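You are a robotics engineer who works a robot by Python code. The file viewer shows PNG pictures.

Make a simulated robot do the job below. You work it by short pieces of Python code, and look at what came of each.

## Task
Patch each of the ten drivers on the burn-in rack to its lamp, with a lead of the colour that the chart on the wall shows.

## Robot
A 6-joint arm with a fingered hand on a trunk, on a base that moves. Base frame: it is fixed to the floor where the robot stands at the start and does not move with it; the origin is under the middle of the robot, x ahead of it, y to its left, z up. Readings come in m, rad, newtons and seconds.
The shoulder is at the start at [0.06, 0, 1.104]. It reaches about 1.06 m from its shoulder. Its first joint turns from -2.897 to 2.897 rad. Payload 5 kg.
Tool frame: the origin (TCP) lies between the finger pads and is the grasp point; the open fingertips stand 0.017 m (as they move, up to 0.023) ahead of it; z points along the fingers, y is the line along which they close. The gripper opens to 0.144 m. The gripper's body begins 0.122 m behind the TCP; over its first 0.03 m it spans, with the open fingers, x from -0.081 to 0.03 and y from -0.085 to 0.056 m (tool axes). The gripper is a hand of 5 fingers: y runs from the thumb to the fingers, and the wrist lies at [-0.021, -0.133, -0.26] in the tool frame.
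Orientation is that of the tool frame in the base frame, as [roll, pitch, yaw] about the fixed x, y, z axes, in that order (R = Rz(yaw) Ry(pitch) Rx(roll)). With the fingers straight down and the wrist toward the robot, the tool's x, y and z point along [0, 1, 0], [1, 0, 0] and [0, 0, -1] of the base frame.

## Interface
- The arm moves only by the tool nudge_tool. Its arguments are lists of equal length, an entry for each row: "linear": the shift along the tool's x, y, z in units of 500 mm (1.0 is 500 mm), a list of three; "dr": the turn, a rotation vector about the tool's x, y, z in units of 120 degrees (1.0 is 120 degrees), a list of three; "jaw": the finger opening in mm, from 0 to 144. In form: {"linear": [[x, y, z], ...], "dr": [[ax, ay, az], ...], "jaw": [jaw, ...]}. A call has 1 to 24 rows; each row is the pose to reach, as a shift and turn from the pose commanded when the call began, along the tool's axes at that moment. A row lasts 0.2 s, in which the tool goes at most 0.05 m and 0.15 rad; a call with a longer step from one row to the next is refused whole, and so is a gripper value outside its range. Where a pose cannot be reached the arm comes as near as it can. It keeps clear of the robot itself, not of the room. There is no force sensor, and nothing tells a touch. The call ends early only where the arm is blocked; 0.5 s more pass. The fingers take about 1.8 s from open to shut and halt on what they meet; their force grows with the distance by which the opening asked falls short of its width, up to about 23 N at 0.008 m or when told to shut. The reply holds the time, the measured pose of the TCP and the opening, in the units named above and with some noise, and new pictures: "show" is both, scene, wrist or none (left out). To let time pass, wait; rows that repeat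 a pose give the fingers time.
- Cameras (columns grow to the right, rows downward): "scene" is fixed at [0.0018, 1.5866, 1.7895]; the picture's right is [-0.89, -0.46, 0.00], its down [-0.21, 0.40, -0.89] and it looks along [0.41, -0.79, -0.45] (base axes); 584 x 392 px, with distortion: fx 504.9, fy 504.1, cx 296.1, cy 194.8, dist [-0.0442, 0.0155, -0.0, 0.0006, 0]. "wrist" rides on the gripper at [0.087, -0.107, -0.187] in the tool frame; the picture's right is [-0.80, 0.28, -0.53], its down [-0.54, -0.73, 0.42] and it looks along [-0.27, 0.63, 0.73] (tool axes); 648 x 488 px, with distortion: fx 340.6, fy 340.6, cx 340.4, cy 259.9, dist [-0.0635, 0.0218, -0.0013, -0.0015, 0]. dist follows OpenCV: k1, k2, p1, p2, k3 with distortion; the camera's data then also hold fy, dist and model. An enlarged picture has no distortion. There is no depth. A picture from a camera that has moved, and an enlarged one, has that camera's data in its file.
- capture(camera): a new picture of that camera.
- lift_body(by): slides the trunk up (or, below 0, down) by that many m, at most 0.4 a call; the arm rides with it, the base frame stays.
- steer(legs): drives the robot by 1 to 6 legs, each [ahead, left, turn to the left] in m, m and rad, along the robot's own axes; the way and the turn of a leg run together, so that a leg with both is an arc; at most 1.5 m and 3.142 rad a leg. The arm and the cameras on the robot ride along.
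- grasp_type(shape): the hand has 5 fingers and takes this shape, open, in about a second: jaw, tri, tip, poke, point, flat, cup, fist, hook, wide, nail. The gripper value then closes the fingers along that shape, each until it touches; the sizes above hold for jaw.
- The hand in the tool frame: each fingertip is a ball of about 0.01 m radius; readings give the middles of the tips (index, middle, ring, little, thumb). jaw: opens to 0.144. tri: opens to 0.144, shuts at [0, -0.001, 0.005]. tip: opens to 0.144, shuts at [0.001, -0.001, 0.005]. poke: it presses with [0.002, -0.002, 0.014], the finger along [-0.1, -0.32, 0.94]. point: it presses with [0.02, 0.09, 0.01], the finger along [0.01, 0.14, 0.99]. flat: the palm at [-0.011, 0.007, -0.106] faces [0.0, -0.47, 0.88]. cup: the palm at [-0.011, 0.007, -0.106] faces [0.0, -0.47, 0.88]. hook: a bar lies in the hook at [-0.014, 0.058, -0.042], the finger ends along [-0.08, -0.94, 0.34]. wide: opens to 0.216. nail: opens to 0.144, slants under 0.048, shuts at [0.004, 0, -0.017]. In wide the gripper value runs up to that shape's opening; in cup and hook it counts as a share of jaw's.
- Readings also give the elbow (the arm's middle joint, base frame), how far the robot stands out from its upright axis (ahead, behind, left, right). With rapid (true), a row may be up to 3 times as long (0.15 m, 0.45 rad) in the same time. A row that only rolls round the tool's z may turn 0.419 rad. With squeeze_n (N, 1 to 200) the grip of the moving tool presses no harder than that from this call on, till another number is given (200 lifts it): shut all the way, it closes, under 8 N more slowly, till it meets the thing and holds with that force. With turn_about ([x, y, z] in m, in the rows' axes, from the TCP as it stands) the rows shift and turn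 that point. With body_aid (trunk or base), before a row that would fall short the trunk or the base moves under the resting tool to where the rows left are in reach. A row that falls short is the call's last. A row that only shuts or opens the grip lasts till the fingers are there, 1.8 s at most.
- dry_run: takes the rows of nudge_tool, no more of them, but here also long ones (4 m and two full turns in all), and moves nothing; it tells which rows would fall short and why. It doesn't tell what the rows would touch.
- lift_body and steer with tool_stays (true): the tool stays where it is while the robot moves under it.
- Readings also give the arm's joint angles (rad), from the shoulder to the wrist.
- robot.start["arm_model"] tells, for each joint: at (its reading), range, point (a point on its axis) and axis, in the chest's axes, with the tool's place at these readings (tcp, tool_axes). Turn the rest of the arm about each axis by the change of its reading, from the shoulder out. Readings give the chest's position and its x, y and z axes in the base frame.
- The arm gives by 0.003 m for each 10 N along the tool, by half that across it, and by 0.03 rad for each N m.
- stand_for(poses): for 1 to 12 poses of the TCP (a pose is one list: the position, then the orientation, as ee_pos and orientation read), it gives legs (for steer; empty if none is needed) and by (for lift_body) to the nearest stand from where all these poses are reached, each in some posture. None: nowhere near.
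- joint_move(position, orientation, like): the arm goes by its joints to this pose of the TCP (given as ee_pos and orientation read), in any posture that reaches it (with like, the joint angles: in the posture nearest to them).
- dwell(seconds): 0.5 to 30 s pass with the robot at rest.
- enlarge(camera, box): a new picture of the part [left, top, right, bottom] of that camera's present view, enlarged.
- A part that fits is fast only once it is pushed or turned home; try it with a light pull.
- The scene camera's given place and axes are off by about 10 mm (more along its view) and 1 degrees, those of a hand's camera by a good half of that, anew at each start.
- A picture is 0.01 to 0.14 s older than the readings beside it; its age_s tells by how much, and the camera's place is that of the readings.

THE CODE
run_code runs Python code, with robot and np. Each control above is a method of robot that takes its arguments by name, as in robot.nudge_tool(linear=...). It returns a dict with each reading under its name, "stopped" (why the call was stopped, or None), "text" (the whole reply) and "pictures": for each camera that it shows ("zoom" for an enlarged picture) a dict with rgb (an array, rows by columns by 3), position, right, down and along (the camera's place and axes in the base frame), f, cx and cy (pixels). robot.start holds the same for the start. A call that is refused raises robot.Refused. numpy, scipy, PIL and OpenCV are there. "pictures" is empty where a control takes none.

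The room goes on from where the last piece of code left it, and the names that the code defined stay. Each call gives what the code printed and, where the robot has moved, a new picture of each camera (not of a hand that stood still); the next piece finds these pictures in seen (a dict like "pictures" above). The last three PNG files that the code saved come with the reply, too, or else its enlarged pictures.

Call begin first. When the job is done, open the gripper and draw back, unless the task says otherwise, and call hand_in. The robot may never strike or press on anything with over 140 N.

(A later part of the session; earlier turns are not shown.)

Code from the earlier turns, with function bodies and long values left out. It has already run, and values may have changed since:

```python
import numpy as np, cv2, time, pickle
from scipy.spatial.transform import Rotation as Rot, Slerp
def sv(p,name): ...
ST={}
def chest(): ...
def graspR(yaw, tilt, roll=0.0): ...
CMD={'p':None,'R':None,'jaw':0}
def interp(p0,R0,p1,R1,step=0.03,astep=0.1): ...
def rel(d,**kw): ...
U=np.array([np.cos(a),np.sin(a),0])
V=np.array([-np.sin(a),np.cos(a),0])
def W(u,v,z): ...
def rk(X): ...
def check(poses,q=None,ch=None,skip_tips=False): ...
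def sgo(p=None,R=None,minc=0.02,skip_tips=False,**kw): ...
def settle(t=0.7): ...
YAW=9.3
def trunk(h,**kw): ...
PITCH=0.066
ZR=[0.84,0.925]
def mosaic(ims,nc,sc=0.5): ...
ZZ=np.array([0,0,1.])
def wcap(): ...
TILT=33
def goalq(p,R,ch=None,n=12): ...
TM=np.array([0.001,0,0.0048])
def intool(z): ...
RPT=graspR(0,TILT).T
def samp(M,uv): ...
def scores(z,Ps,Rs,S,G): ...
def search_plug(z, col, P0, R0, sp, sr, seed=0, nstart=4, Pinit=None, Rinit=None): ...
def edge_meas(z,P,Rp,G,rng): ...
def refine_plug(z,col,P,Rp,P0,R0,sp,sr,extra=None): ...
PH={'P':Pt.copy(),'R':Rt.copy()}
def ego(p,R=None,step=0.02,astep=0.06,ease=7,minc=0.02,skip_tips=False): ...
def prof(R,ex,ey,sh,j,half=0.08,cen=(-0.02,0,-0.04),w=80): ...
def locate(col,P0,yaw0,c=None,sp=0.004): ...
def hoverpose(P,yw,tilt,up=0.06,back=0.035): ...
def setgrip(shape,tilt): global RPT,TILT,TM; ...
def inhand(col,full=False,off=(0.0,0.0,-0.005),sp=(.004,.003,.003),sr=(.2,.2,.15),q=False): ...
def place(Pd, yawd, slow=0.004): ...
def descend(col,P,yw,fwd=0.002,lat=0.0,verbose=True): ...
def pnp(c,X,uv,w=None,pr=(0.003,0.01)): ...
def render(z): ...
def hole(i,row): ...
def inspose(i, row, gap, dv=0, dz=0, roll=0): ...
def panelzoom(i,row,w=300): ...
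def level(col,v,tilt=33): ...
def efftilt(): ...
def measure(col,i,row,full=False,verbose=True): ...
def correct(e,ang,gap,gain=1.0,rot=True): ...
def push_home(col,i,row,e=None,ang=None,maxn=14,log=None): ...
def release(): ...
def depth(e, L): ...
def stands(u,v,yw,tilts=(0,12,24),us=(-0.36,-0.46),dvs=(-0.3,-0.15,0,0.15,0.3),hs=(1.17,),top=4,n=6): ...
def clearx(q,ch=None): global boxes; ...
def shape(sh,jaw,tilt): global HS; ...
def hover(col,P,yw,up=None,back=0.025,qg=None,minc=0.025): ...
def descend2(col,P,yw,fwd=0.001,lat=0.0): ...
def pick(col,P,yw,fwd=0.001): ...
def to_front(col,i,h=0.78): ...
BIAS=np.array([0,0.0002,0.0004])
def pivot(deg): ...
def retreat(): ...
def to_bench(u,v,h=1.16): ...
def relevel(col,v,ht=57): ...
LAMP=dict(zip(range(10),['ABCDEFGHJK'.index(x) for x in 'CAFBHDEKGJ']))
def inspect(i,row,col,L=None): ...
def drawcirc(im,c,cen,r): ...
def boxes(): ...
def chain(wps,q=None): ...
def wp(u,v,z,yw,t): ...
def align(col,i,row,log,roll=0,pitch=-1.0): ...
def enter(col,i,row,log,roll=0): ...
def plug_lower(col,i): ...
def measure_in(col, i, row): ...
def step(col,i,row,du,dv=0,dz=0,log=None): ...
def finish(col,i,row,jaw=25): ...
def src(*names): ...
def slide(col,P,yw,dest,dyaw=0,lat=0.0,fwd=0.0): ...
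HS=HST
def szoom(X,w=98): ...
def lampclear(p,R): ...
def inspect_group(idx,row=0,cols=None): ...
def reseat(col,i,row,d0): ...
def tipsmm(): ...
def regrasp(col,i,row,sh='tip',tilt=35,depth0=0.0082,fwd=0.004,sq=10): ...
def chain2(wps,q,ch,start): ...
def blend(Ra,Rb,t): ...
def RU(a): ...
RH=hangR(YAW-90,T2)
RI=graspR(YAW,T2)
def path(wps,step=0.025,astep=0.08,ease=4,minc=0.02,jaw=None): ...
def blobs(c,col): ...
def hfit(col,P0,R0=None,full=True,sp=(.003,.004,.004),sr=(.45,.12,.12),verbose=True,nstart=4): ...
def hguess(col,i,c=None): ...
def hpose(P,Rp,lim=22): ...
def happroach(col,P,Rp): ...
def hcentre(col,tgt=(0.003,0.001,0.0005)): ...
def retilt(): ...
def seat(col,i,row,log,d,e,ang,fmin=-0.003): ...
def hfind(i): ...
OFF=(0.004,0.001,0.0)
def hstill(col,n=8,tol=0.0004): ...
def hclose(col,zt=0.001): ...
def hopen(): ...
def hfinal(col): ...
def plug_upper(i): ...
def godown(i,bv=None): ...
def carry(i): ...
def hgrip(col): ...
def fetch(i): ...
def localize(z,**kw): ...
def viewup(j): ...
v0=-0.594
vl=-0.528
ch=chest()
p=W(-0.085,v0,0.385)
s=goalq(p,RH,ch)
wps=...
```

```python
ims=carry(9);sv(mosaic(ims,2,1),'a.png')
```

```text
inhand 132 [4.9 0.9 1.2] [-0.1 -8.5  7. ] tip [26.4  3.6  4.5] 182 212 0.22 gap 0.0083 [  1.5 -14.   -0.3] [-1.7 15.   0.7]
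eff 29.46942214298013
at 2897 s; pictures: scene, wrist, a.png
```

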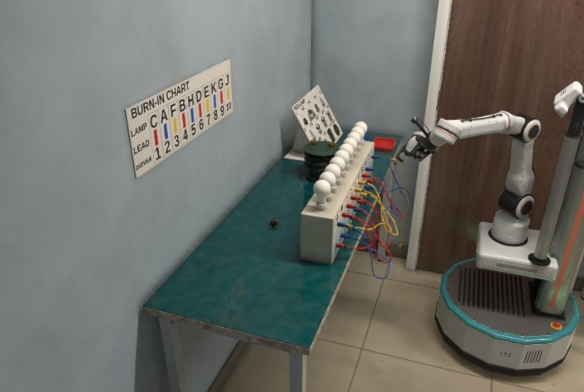

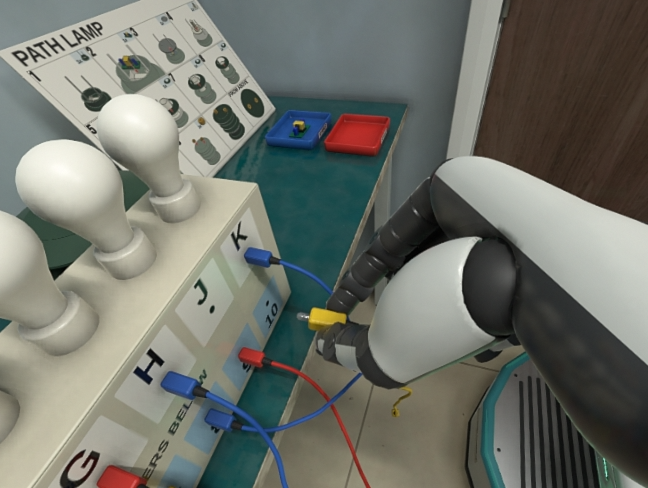

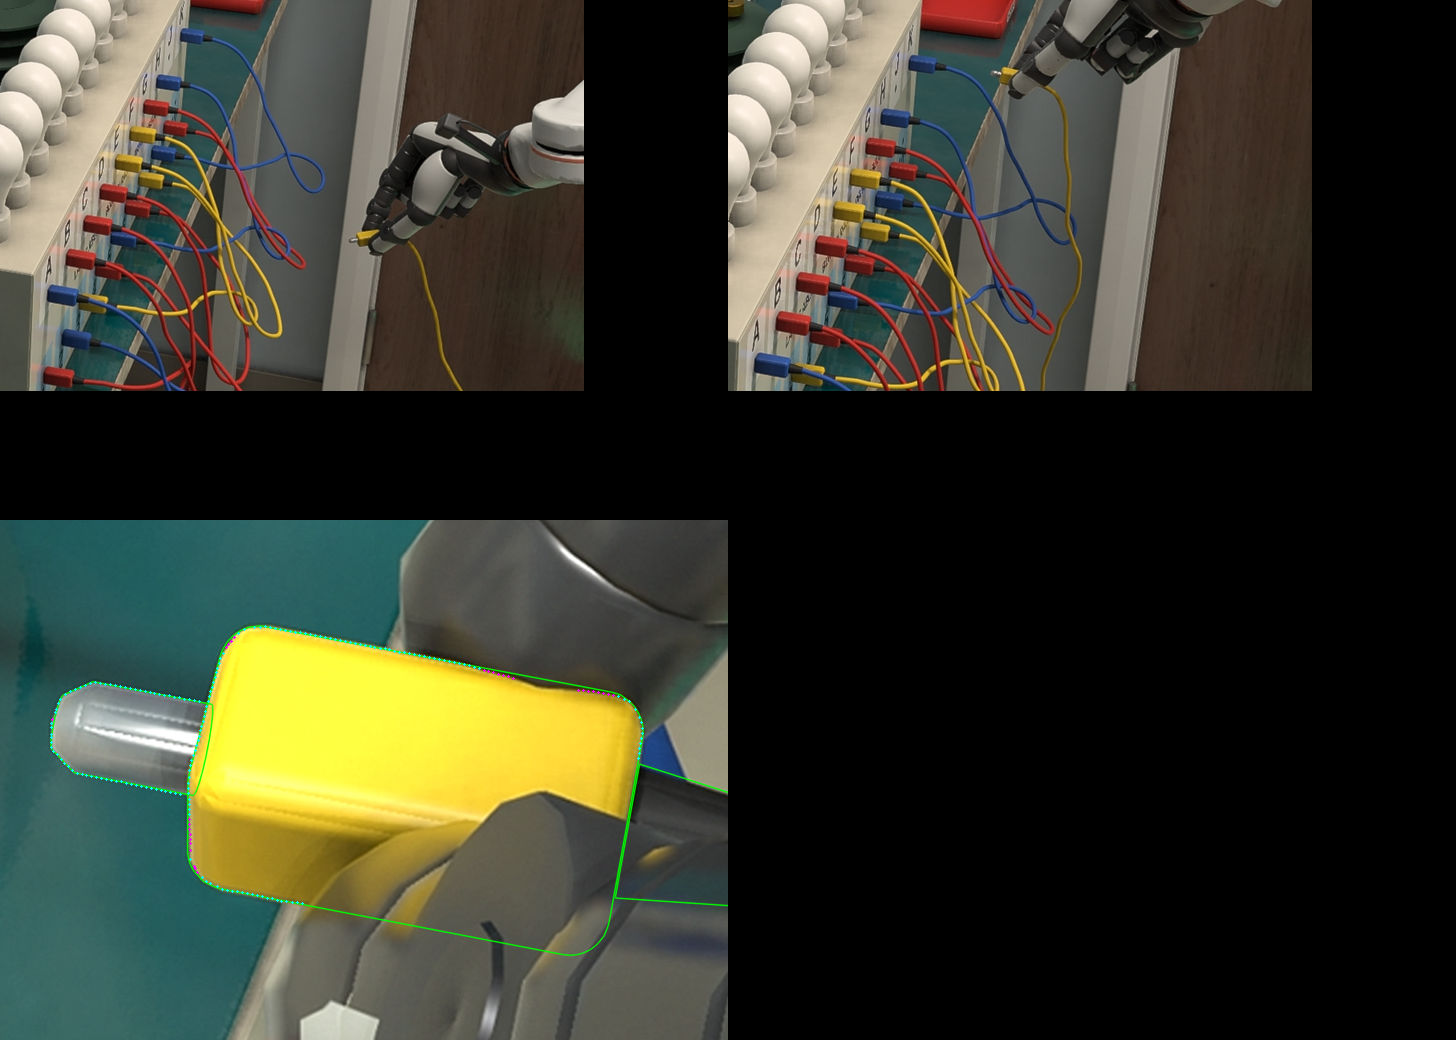

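```python
def capclear(p,R,js=(9,),sp=None):
    X=rk(p+HS[:,:3]@R.T);out=9
    for j in js:
        a=np.c_[np.clip(X[:,0],-0.04,0),np.full(len(X),-PITCH*j),np.full(len(X),ZR[1])];out=min(out,(np.linalg.norm(X-a,axis=1)-HS[:,3]-0.009).min())
    return round(float(out),3)
p,R=inspose(9,0,0.014);print(rk(p),[capclear(p+V*dv-U*0.008,R) for dv in np.arange(-0.09,0.001,0.015)],capclear(p+U*0.0225,R,(7,9)))
path([(W(-0.155,-0.56,0.98),RI),(W(-0.15,-0.69,0.96),graspR(YAW,36)),(W(-0.075,-0.69,0.875),R),(p-V*0.085-U*0.008,R)],step=0.018,ease=5,minc=0.01);settle(2.0)
a=inhand('y',off=OFF);retilt();print(TILT,ST['q']);sv(szoom(W(-0.09,-0.6,0.82),110),'b.png')
```

```text
[-0.0446 -0.5939  0.8517] [0.033, 0.026, 0.02, 0.019, 0.022, 0.03, 0.04] 0.017
inhand 121 [5.  1.1 0.7] [ 0.4 -2.2  5.2] tip [26.8  3.   1.6] 182 212 0.19 gap 0.0085 [  1.5 -14.   -0.6] [-1.6 15.   1. ]
27.24840089390815 [-0.415  0.106  0.     1.656 -1.323  1.677  1.93 ]
at 2912 s; pictures: scene, wrist, b.png
```

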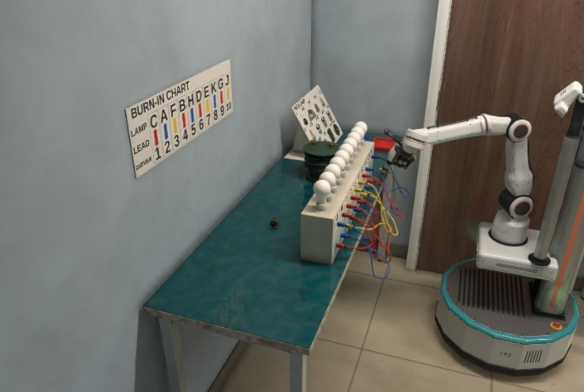

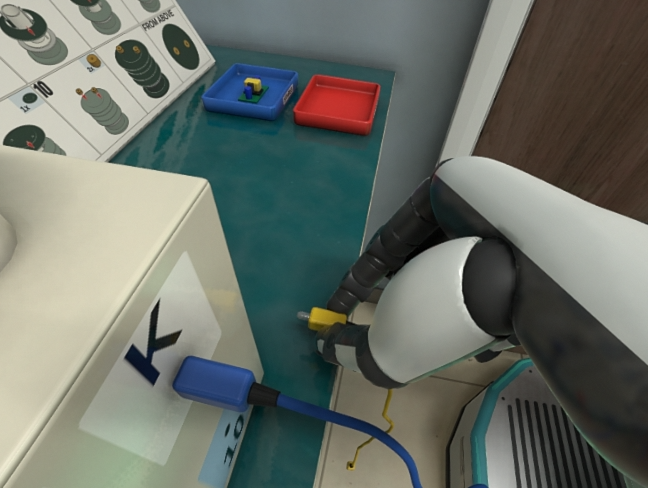

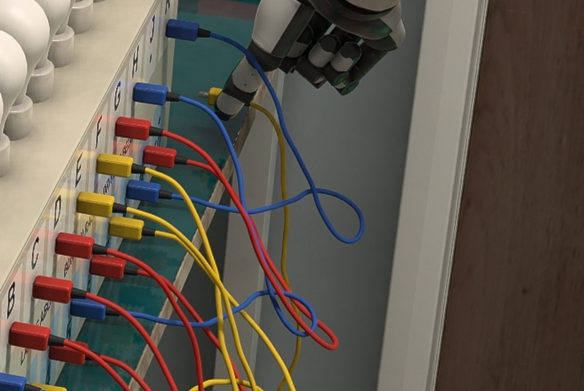

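```python
ht=66;R=graspR(YAW,ht);G=W(-0.026,-0.735,0.8125)-R@TM
chain([(G+ZZ*0.05-U*0.02,graspR(YAW,45)),(G+ZZ*0.026,R),(G,R)])
s=check(interp(CMD['p'],CMD['R'],G+ZZ*0.026,R,0.02,0.06),skip_tips=True);print(s)
```

```text
[-0.05 -0.74  0.86] {'q': array([-0.3167, -0.1378,  0.    ,  1.9835, -1.3752,  1.2473,  2.2495]), 'err': 0.0, 'jump': 0.09, 'margin': 0.31, 'clear': (0.0488, 'rack', 3)}
[-0.03 -0.74  0.84] {'q': array([-0.3402, -0.112 ,  0.    ,  2.2311, -1.8414,  1.1095,  3.002 ]), 'err': 0.0076, 'jump': 0.11, 'margin': 0.0, 'clear': (0.0345, 'table', 3)}
[-0.03 -0.74  0.81] {'q': array([-0.3401, -0.0937,  0.    ,  2.248 , -1.8665,  1.1086,  3.002 ]), 'err': 0.0209, 'jump': 0.03, 'margin': 0.0, 'clear': (0.0189, 'table', 3)}
{'q': array([-0.3402, -0.112 ,  0.    ,  2.2311, -1.8414,  1.1095,  3.002 ]), 'err': 0.0076, 'jump': 0.12, 'margin': 0.0, 'clear': (0.0345, 'table', 3)}
at 2912 s; pictures: none, as the robot has not moved
```

```python
ego(G+ZZ*0.06-U*0.02,graspR(YAW,45),ease=3,minc=0.01,skip_tips=True);trunk(0.65,tool_stays=True);print(rk(CMD['p']),ST['q'])
chain([(G+ZZ*0.026,R),(G,R)])
```

```text
[-0.0487 -0.7322  0.865 ] [-0.318 -0.154  0.     1.759 -1.337  1.401  1.979]
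[-0.03 -0.74  0.84] {'q': array([-0.3401, -0.207 ,  0.    ,  2.0682, -1.674 ,  1.1471,  2.7023]), 'err': 0.0, 'jump': 0.13, 'margin': 0.24, 'clear': (0.0345, 'table', 7)}
[-0.03 -0.74  0.81] {'q': array([-0.3401, -0.1895,  0.    ,  2.1169, -1.7135,  1.1323,  2.7857]), 'err': 0.0, 'jump': 0.04, 'margin': 0.22, 'clear': (0.0101, 'table', 3)}
at 2920 s; pictures: scene, wrist
```

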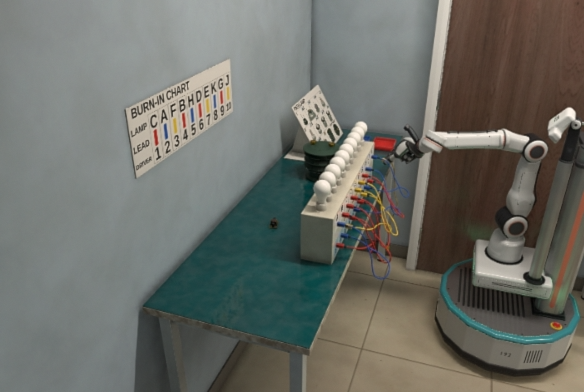

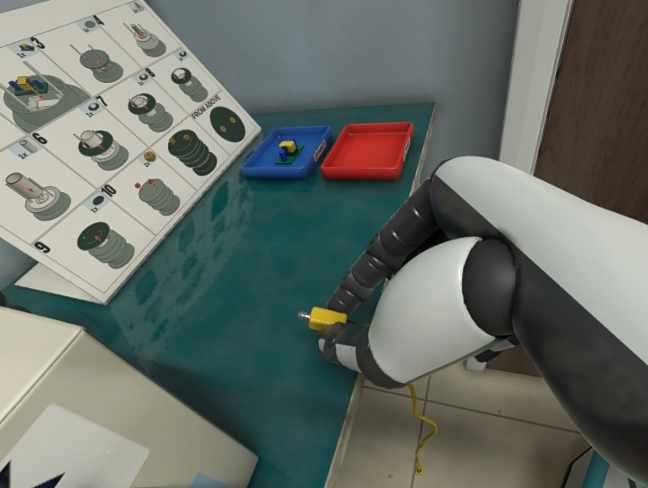

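```python
ego(G+ZZ*0.024,R,ease=2,minc=0.005,skip_tips=True);settle(0.5);c=wcap();print((rk(c['ap'])-rk(CMD['p']))*1e3)
rel(-ZZ*0.014+(CMD['p']-c['ap']),step=0.004);rel(-ZZ*0.010,step=0.002);settle(0.5);setgrip('tip',40);a=inhand('y',True,off=OFF);print(efftilt())
rel(ZZ*0.03-U*0.005,step=0.005);settle(0.5);b=inhand('y',True,off=OFF);retilt();print(TILT);sv(mosaic([a,b],2,0.7),'a.png')
```

```text
[-0.9263 -2.0153 -0.9947]
inhand 126 [4.5 0.6 1.1] [-0.4 -7.9  5.7] tip [26.1  2.8  4.1] 181 205 0.2 gap 0.0089 [ -0.2 -14.1  -0.2] [-2.3 14.1  0.7]
32.04919088771369
inhand 134 [4.3 0.8 1.2] [ -1.6 -11.    7.4] tip [25.6  3.7  5.4] 205 222 0.19 gap 0.0095 [  0.8 -13.8   0.6] [-2.7 14.4 -0. ]
29.00462482108228
at 2930 s; pictures: scene, wrist, a.png
```

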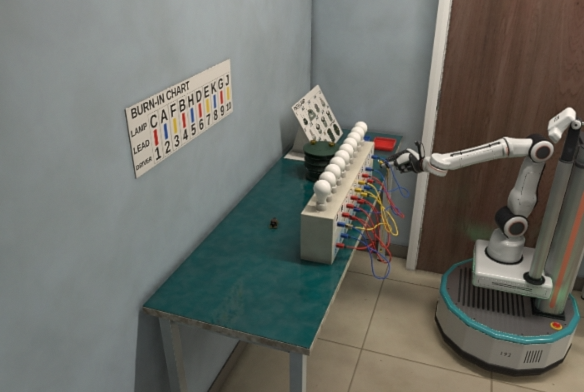

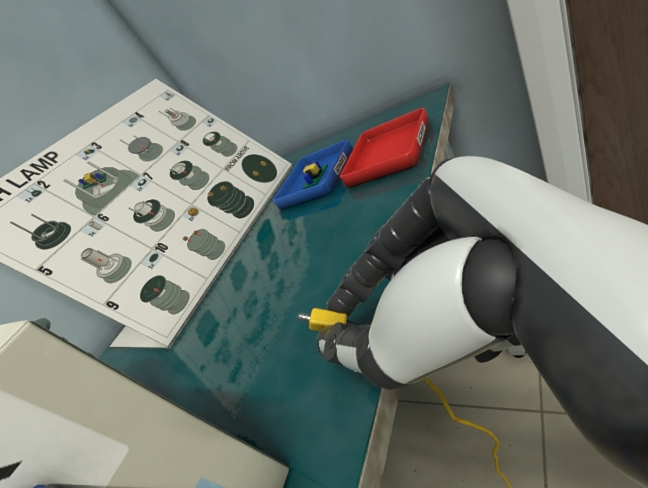

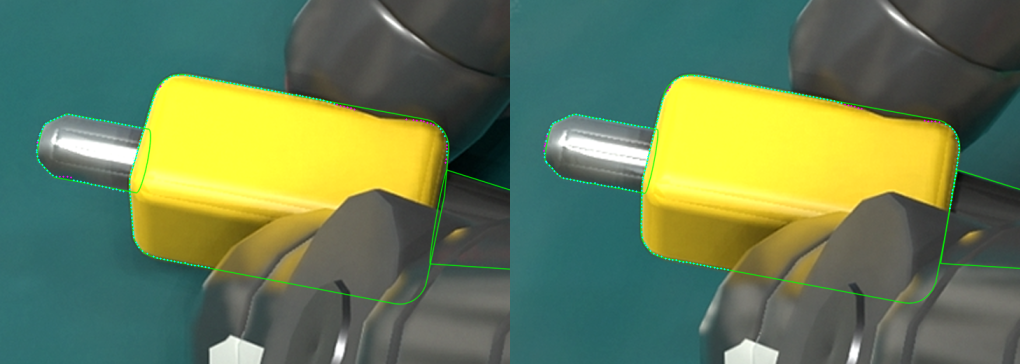

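```python
p,R=inspose(9,0,0.02);R2=graspR(YAW-6,44)
path([(W(-0.055,-0.69,0.86),R2),(p+ZZ*0.002-V*0.04,R2),(p+ZZ*0.002,R2)],step=0.012,ease=4,minc=0.01);settle(1.0)
a=inhand('y',off=OFF);retilt();print(TILT,ST['q']);sv(szoom(W(-0.07,-0.56,0.88),98),'b.png');sv(a,'a.png')
```

```text
inhand 108 [4.8 0.8 0.7] [ 0.  -1.2  7.1] tip [26.5  3.5  1.2] 189 199 0.23 gap 0.0094 [  0.9 -13.8   0.5] [-2.7 14.4  0.5]
27.793189182158024 [-0.62   0.101  0.     1.503 -1.548  1.859  2.012]
at 2936 s; pictures: scene, wrist, b.png, a.png
```

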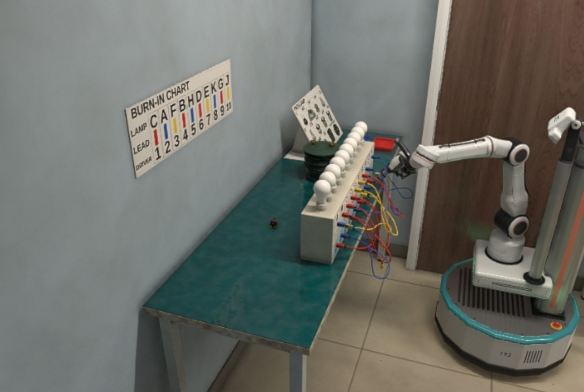

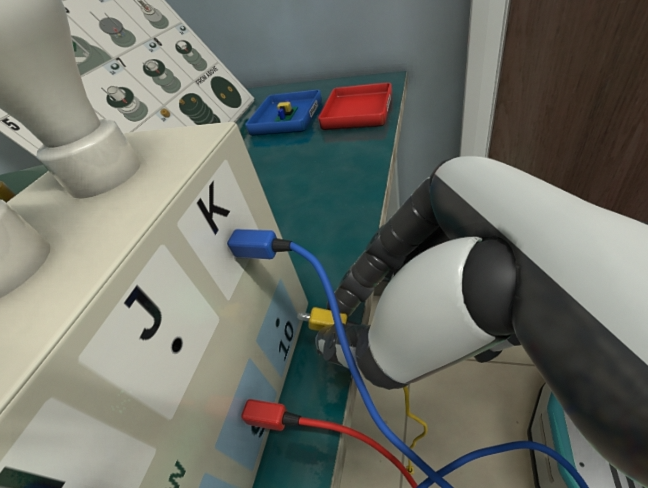

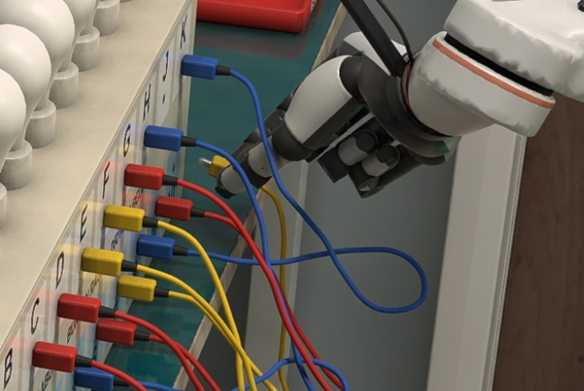

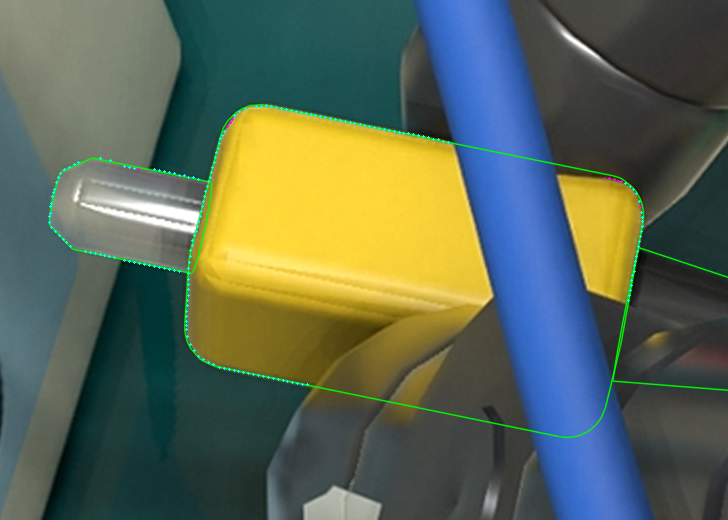

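```python
log=[];e,ang=align('y',9,0,log,0,6.0);sv(log[-1],'a.png');print(capclear(CMD['p'],CMD['R']))
```

```text
tip-hole (u,v,z) mm [-13.52  -1.47   0.85] yaw,pitch [0.7 7.1] eff tilt 26.6 inl 191 loc 10
tip-hole (u,v,z) mm [-4.85 -0.24  0.11] yaw,pitch [-1.   6.5] eff tilt 26.1 inl 175 loc 6
0.029
at 2941 s; pictures: scene, wrist, a.png
```

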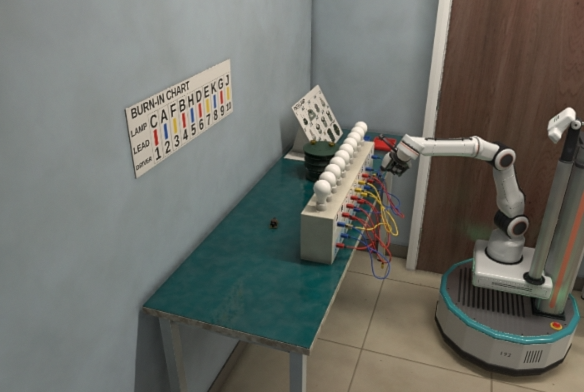

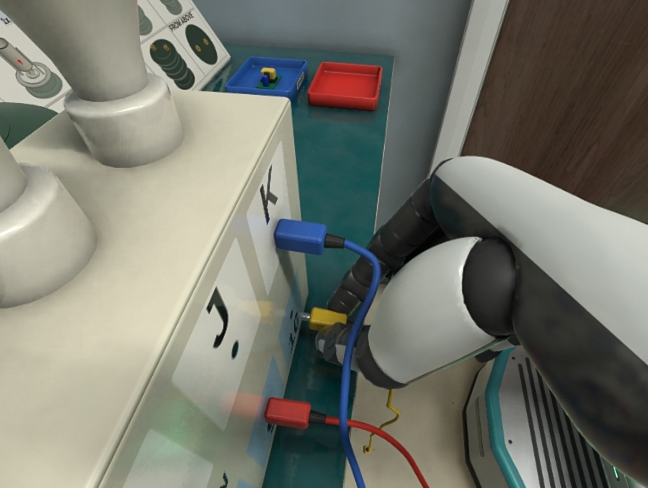

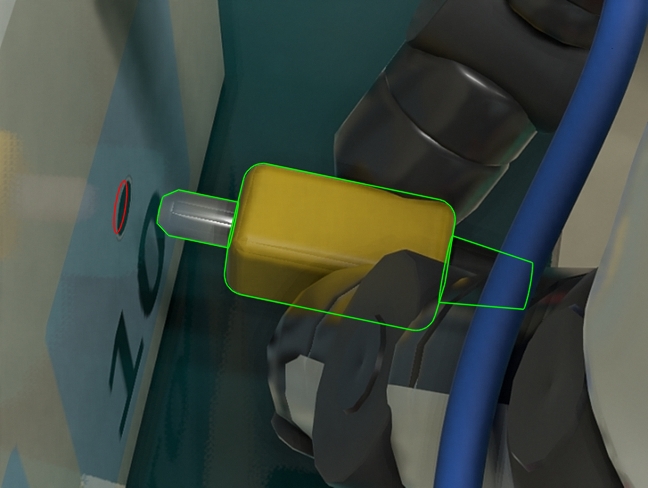

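```python
e2=e-BIAS;PH['load0']=(rk(CMD['p'])-rk(PH['L']['ap']))[0]
rel(-0.7*(V*e2[1]+ZZ*e2[2])+U*(-e[0]-0.001),step=0.002);t=efftilt()
rel(U*0.005,step=0.002);rel(ZZ*0.026*np.sin(np.radians(ang[1]))+U*0.0015,step=0.001);setgrip('tip',t+ang[1]);PH['R']=RPT@Rot.from_euler('z',6,degrees=True).as_matrix()
d,e,ang=step('y',9,0,0,0,0,log);sv(log[-1],'a.png');print(efftilt())
```

```text
(loc fallback: too few features 3 )
  depth 2.12 raw [ 2.1  0.5 -0.4] yaw,pitch [-1.2  1.6] in hand [3.6 1.3 0. ] cmd-true [2.7 2.2 0.4] 155 0
30.91756947760825
at 2947 s; pictures: scene, wrist, a.png
```

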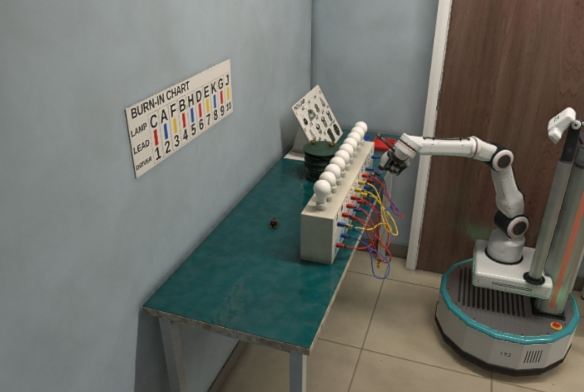

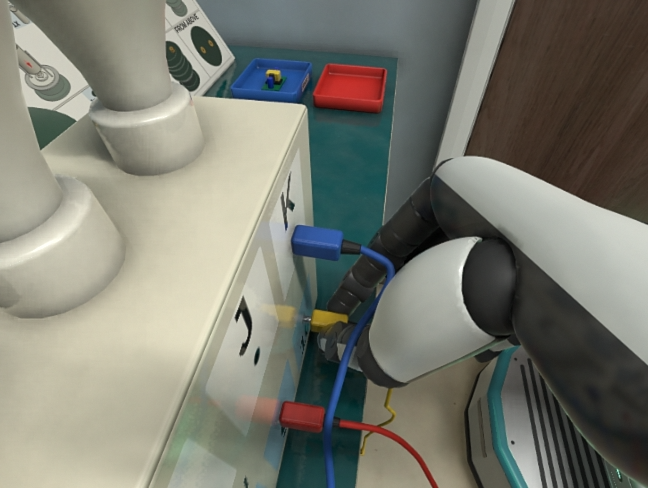

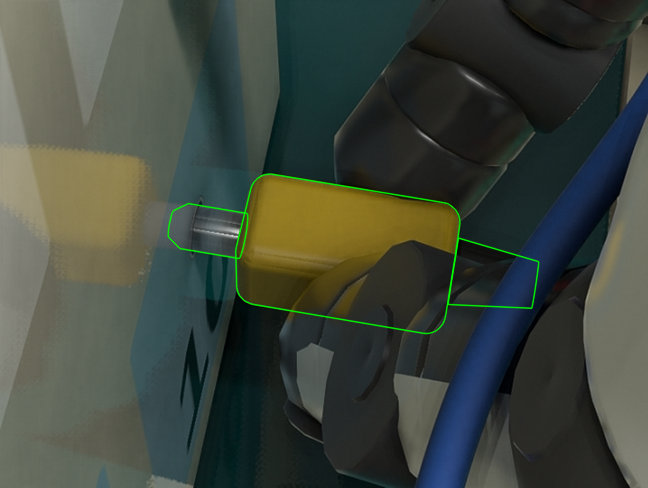

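```python
rel(U*0.001,step=0.001);pivot(13);PH['R']=RPT@Rot.from_euler('z',6,degrees=True).as_matrix();settle(0.5);inhand('y',True,off=OFF)
d,e,ang=step('y',9,0,0,0,0,log);sv(log[-1],'a.png');print(efftilt(),PH['load0'])
```

```text
inhand 83 [ 3.5  0.4 -0.9] [-0.8 -6.   6.2] tip [25.1  2.8  1.4] 140 163 0.31 gap 0.0095 [  1.  -13.4   0.9] [-3.4 13.   0.2]
  depth 3.82 raw [3.8 0.1 0.2] yaw,pitch [-2.6  5.9] in hand [ 3.5  0.3 -0.9] cmd-true [1.7 1.2 0.6] 136 8
39.4853505327702 0.00032600342872679544
at 2950 s; pictures: scene, wrist, a.png
```

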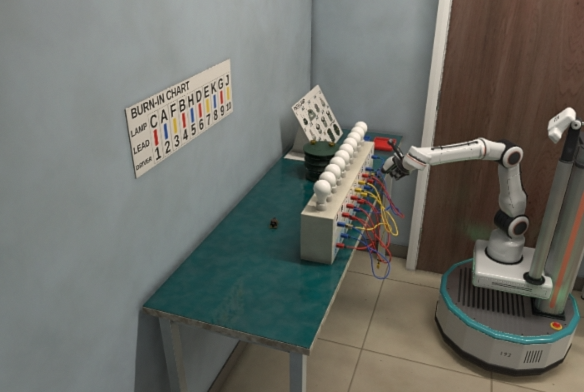

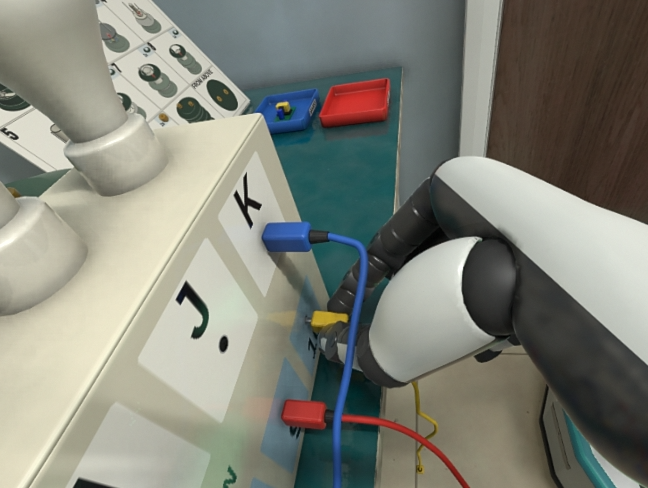

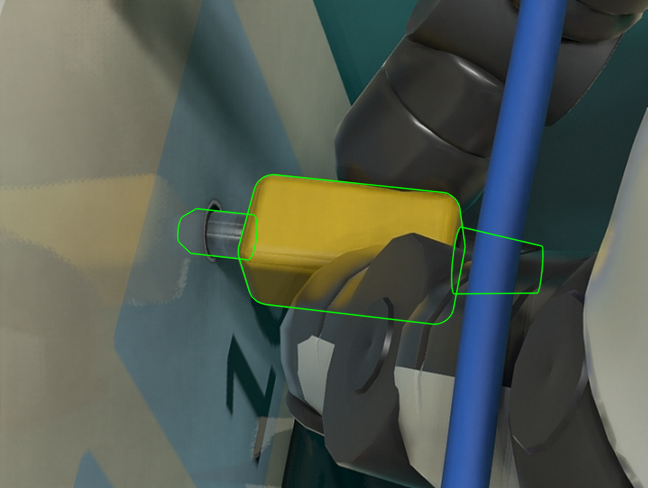

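```python
d,e,ang=step('y',9,0,0.0005,-0.0008,0.0018,log);retilt()
ok=seat('y',9,0,log,d,e,ang);print(ok);sv(log[-1],'a.png')
```

```text
depth 3.87 raw [3.7 0.2 0.3] yaw,pitch [-1.6  3.9] in hand [ 3.   0.4 -1.5] cmd-true [1.7 0.8 1.1] 134 9
  depth 3.89 raw [3.6 0.7 0.6] yaw,pitch [-0.4  2.1] in hand [ 2.   0.1 -2.4] cmd-true [2.9 0.5 0.5] 131 9
  depth 4.27 raw [3.9 0.8 1. ] yaw,pitch [0.2 1.7] in hand [ 1.5 -0.  -2.6] cmd-true [3.3 0.7 0.4] 121 10
  depth 4.70 raw [4.4 0.9 0.8] yaw,pitch [ 0.1 -1.3] in hand [ 0.8 -0.3 -3. ] cmd-true [ 3.5  0.5 -0.7] 121 9
  depth 4.70 raw [4.4 0.5 0.6] yaw,pitch [ 0.7 -0.3] in hand [ 0.4 -0.3 -3. ] cmd-true [ 4.4  0.8 -0.6] 115 10
  depth 7.51 raw [7.2 0.9 1. ] yaw,pitch [1.9 1.1] in hand [ 0.7 -0.4 -3.4] cmd-true [ 3.2  1.1 -0.5] 96 9
  depth 7.59 raw [7.3 0.6 0.8] yaw,pitch [1.4 0.7] in hand [ 0.8 -0.5 -3.5] cmd-true [ 3.4  1.5 -0.6] 96 9
  depth 7.62 raw [7.3 0.6 0.8] yaw,pitch [ 0.8 -0.1] in hand [ 0.7 -0.5 -3.4] cmd-true [ 4.4  1.7 -0.7] 95 9
  depth 8.75 raw [8.5 0.6 0.5] yaw,pitch [ 0.5 -0.3] in hand [ 0.4 -0.5 -3.2] cmd-true [ 3.9  1.7 -0.6] 98 8
True
at 2964 s; pictures: scene, wrist, a.png
```

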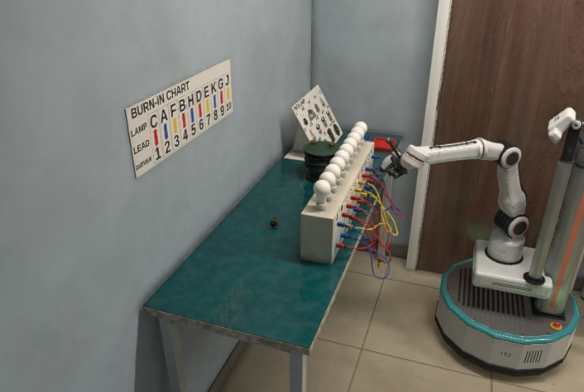

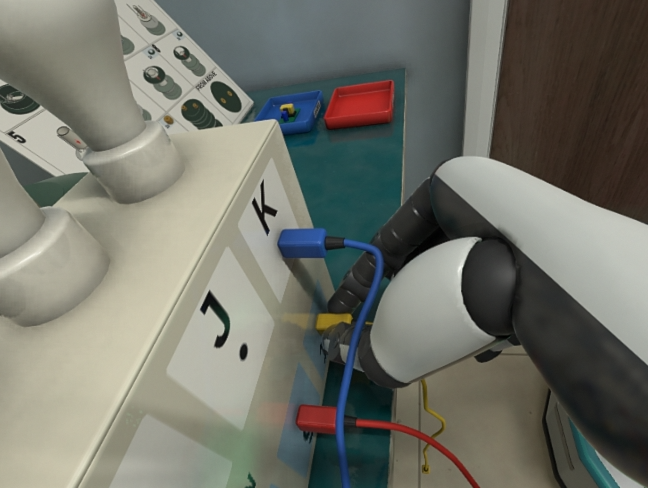

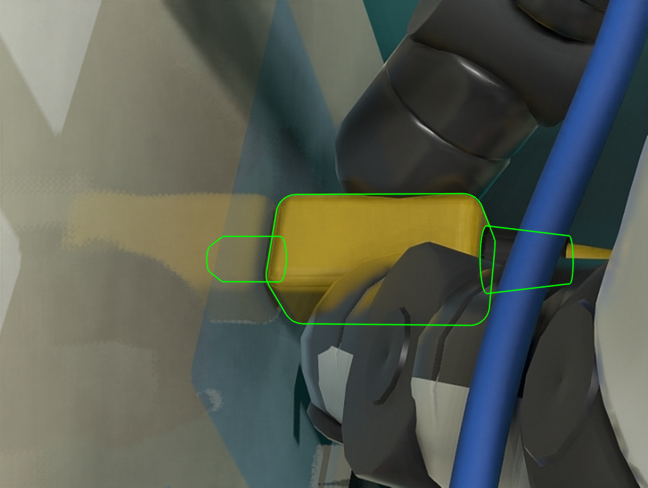

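```python
d,e,ang=step('y',9,0,0.0005,0,0,log);print('pulling')
d,e,ang=step('y',9,0,-0.003,0,0,log)
for k in range(5):
    d,e,ang=step('y',9,0,-0.0011,0,0,log)
    if d<0.0079: break
sv(log[-1],'a.png')
```

```text
depth 8.61 raw [8.3 0.6 0.5] yaw,pitch [ 0.2 -0.5] in hand [ 0.3 -0.8 -3.3] cmd-true [ 4.4  1.4 -0.7] 97 7
pulling
  depth 8.91 raw [8.6 0.5 0.5] yaw,pitch [ 0.3 -0.3] in hand [ 1.1 -0.2 -3. ] cmd-true [ 1.9  1.9 -0.2] 101 9
  depth 8.86 raw [8.6 0.4 0.5] yaw,pitch [0.9 0.9] in hand [ 1.5 -0.1 -3.1] cmd-true [ 1.3  2.1 -0.1] 96 9
  depth 8.75 raw [8.5 0.5 0.7] yaw,pitch [1.1 1.1] in hand [ 1.6 -0.  -3.1] cmd-true [0.5 2.3 0. ] 93 8
  depth 8.75 raw [8.5 0.3 0.6] yaw,pitch [0.7 1.4] in hand [ 2.   0.1 -2.7] cmd-true [-0.2  2.2  0.5] 101 9
  depth 8.62 raw [8.3 0.4 0.7] yaw,pitch [-1.3  1.6] in hand [ 2.7 -0.  -2.7] cmd-true [-0.5  1.4  0.6] 101 7
  depth 8.46 raw [8.  0.5 0.8] yaw,pitch [-1.4  1.2] in hand [ 2.8  0.1 -2.6] cmd-true [-1.4  1.5  0.7] 100 7
at 2973 s; pictures: scene, wrist, a.png
```

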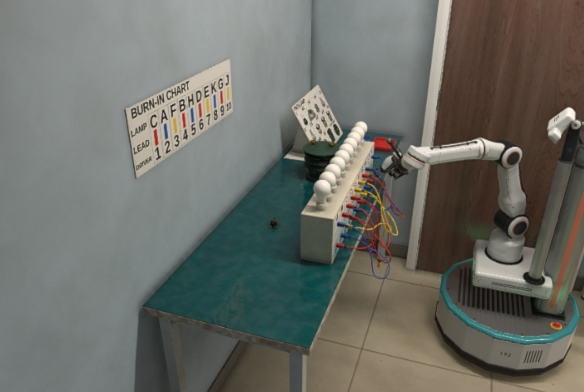

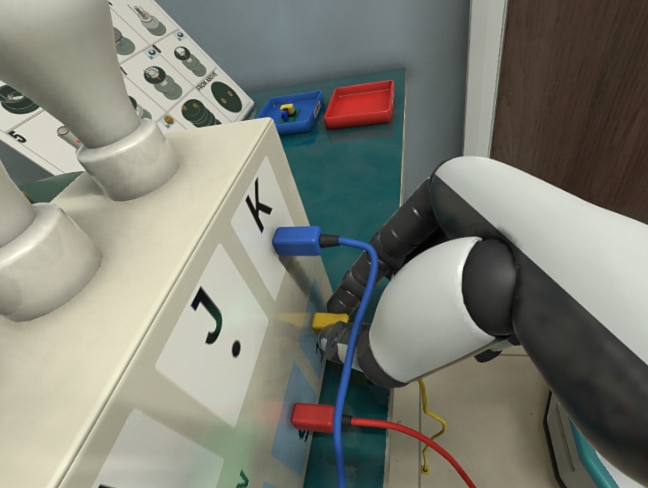

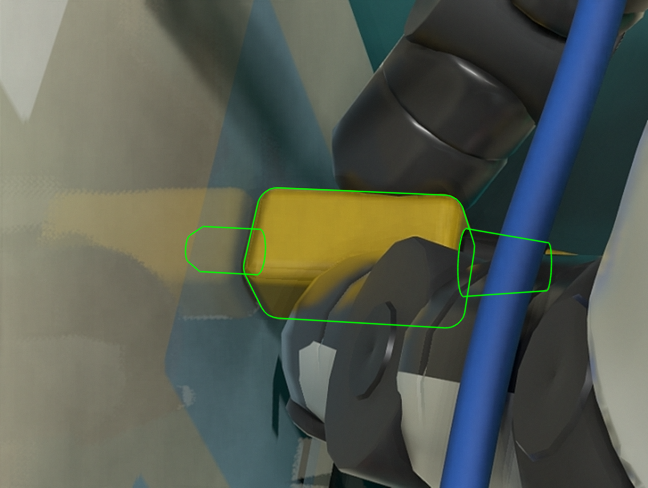

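```python
d,e,ang=step('y',9,0,0.004,0,0,log);d,e,ang=step('y',9,0,0.002,0,0,log);d,e,ang=step('y',9,0,0.0012,0,0,log)
dd,zi=finish('y',9,0,23)
rel(ZZ*0.02-U*0.012,step=0.005);rel(ZZ*0.005-U*0.012-V*0.04,step=0.008);rel(-V*0.06-U*0.01,step=0.012);settle(1.0);sv(zi,'a.png');sv(szoom(W(-0.07,-0.56,0.86),98),'b.png')
```

```text
depth 8.47 raw [8.2 0.4 0.5] yaw,pitch [-1.4  0.6] in hand [ 1.7 -0.2 -2.9] cmd-true [1.5 1.3 0.1] 98 7
  depth 8.74 raw [8.5 0.3 0.5] yaw,pitch [ 0.2 -0.6] in hand [ 0.9 -0.3 -3. ] cmd-true [ 2.5  1.9 -0.5] 97 9
  depth 8.61 raw [8.4 0.4 0.3] yaw,pitch [ 0.1 -0.6] in hand [ 0.8 -0.4 -3.1] cmd-true [ 3.6  1.7 -0.5] 98 8
  depth 8.47 raw [8.4 0.6 0.3] yaw,pitch [-0.3 -0.1] in hand [ 0.7  0.6 -5.2] cmd-true [ 2.7  2.5 -2.4] 123 7
released depth 8.47
at 2986 s; pictures: scene, wrist, a.png, b.png
```

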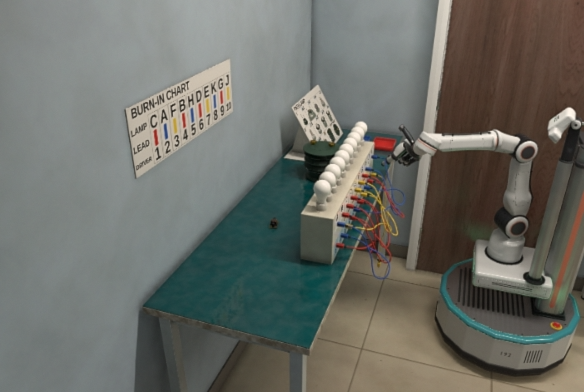

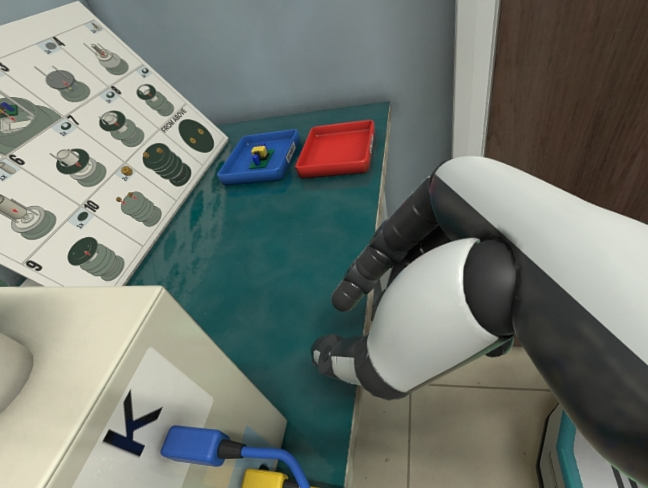

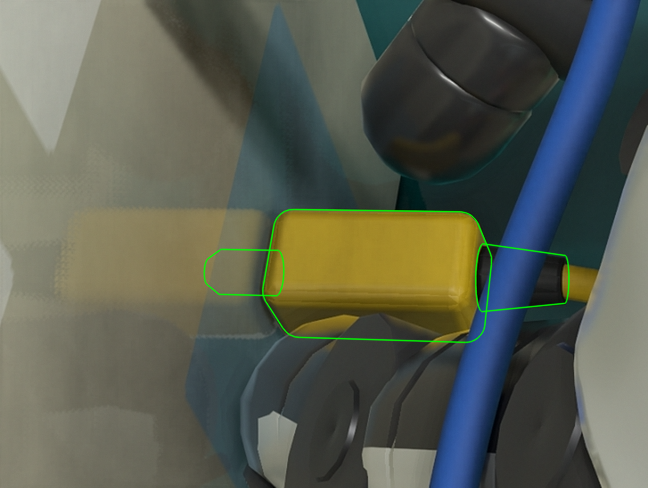

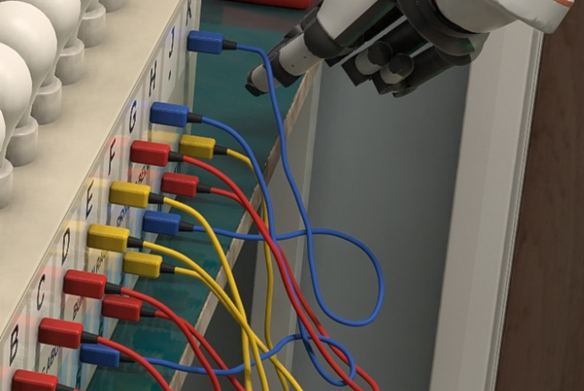

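```python
sgo(W(-0.12,-0.69,1.0),graspR(YAW,35));trunk(0.75,tool_stays=True);sgo(W(-0.11,-0.56,1.03),graspR(YAW,30));settle();c=wcap();sv(c,'a.png')
L=localize(c);ims=[]
for (i,row,col) in [(7,0,'b'),(8,0,'r'),(9,0,'y'),(9,1,'b')]:
    try: d,im=inspect(i,row,col,L);ims.append(im)
    except Exception as e: print(i,row,e)
sv(mosaic(ims,4,0.75),'b.png');zs=szoom(W(-0.13,-0.5,0.85),98);sv(zs,'c.png')
```

```text
loc n 13 med 0.34 shift [ 0.1 -0.2 -0.7] [-0.3 -1.8  2.1]
socket 7 0 b tip [ 8.22  0.32 -0.02] [ 1.5 -0.   0.7] 93 loc 13
socket 8 0 r tip [8.24 0.46 0.  ] [ 1.7 -0.4  0.1] 137 loc 13
socket 9 0 y tip [ 8.57  0.45 -0.36] [-3.7  0.5 -0.1] 125 loc 13
socket 9 1 b tip [ 8.47  0.15 -0.44] [-2.1  0.9  0.5] 146 loc 13
at 2993 s; pictures: scene, wrist, a.png, b.png, c.png
```

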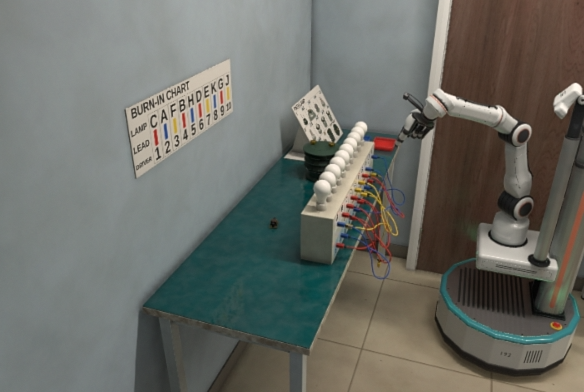

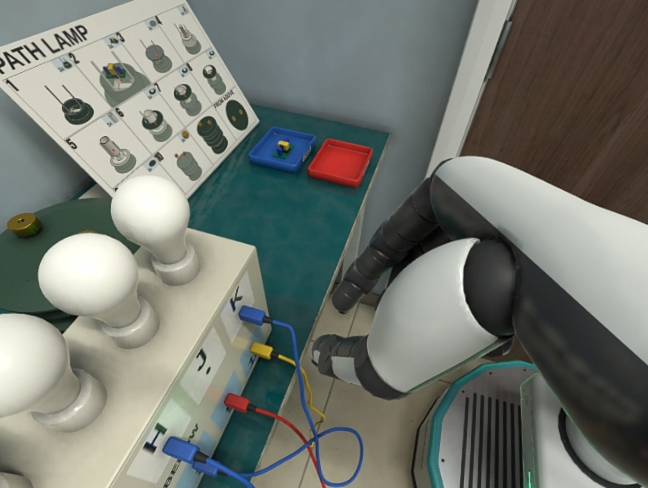

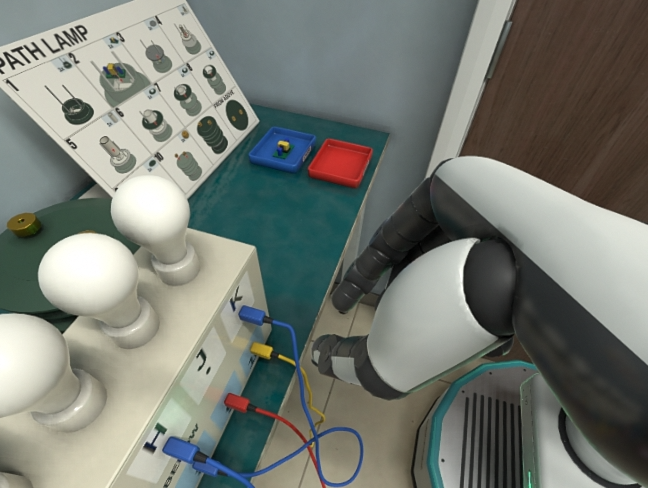

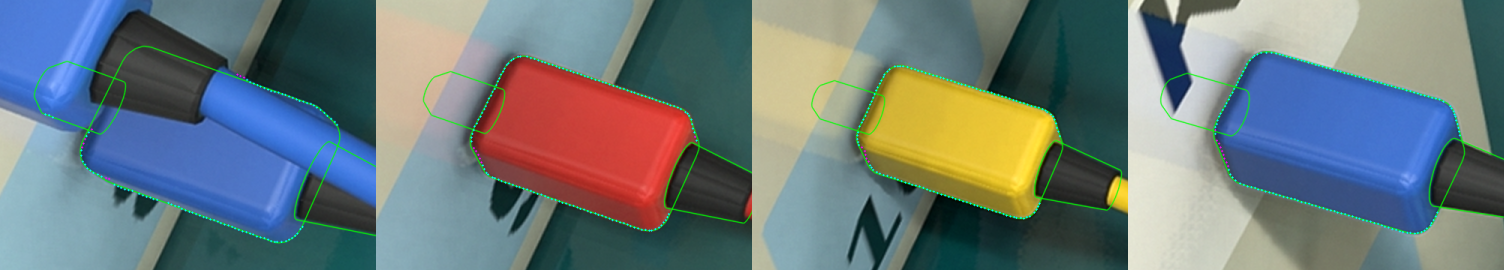

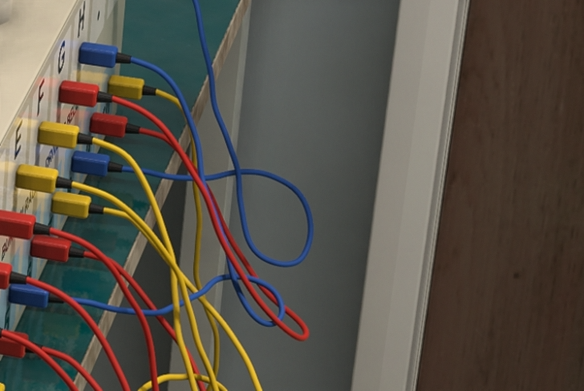

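```python
FW=0.004;OFF=(0.004,0.001,0.0)
okg=fetch(9);sv(szoom(W(-0.1,-0.58,0.62),130),'a.png')
```

```text
hfit 95 [ -76.6 -591.4  385.9] [-1.1  9.  -0.8] 173 173 t 3004.2
hfit 98 [ -76.5 -591.5  385.8] [-1.1  9.  -0.7] 172 172 t 3004.7
moved 0.0002
hfit 117 [ -75.5 -592.6  384.3] [-0.5  8.9 -0.7] 211 218 t 3008.3
inhand 156 [ 2.9 -0.  -0.2] [-0.   0.4 -0.1] tip [24.8 -0.  -0.3] 258 280 0.19 gap 0.0332 [  0.1 -26.7  -0.9] [-2.  27.7  0.5]
  still? [ 2.9 -0.  -0.1] 0 257
  still? [ 2.9  0.  -0.1] 0 258
inhand 104 [ 3.2  0.3 -0.4] [-2.  -0.1  0.1] tip [25.1  0.3 -0.4] 173 195 0.22 gap 0.017 [ -0.8 -14.9   1.3] [-2.1 16.1  1.9]
inhand 93 [ 3.6  0.1 -0.7] [-1.1 -0.3  3.4] tip [25.5  1.4 -0.6] 151 176 0.21 gap 0.0125 [  0.8 -14.9   0.8] [-1.7 14.7  0.3]
grip True
at 3022 s; pictures: scene, wrist, b.png, a.png
```

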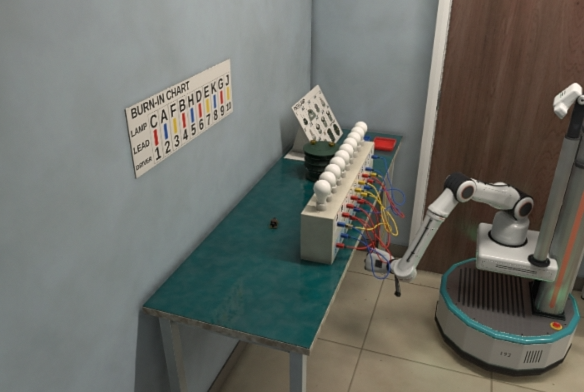

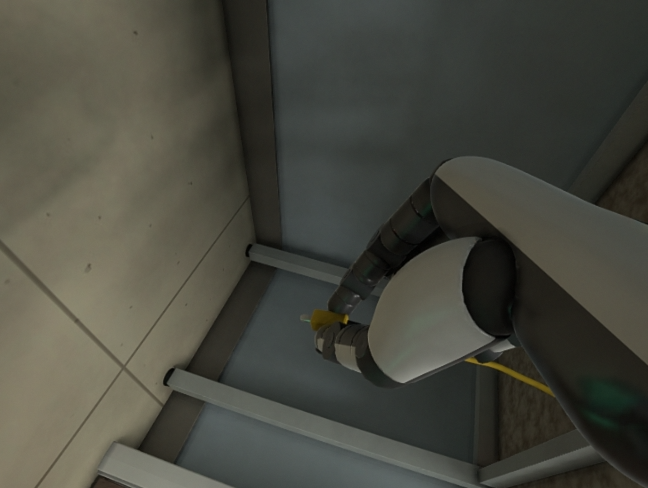

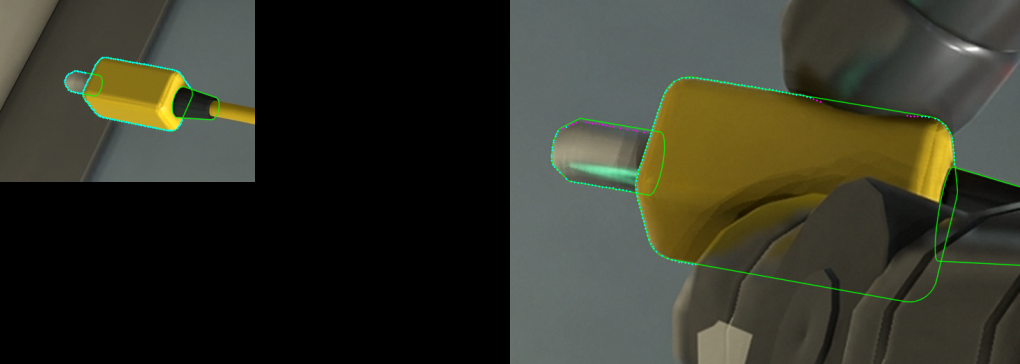

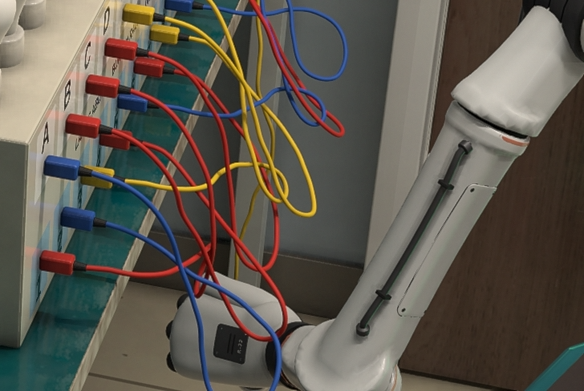

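```python
v0=-0.594;RS=CMD['R'].copy();zs=[]
def stage(p,R):
    path([(p,R)],step=0.012,astep=0.05,ease=2);settle(0.5);zs.append(szoom(W(-0.14,-0.58,0.72),140))
stage(W(-0.09,v0+0.015,0.43),RU(8)@RH);stage(W(-0.15,v0+0.045,0.49),RU(20)@RH);stage(W(-0.2,v0+0.06,0.55),blend(RU(30)@RH,RI,0.2))
sv(mosaic(zs,2,1),'a.png')
```

```text
at 3031 s; pictures: scene, wrist, a.png
```

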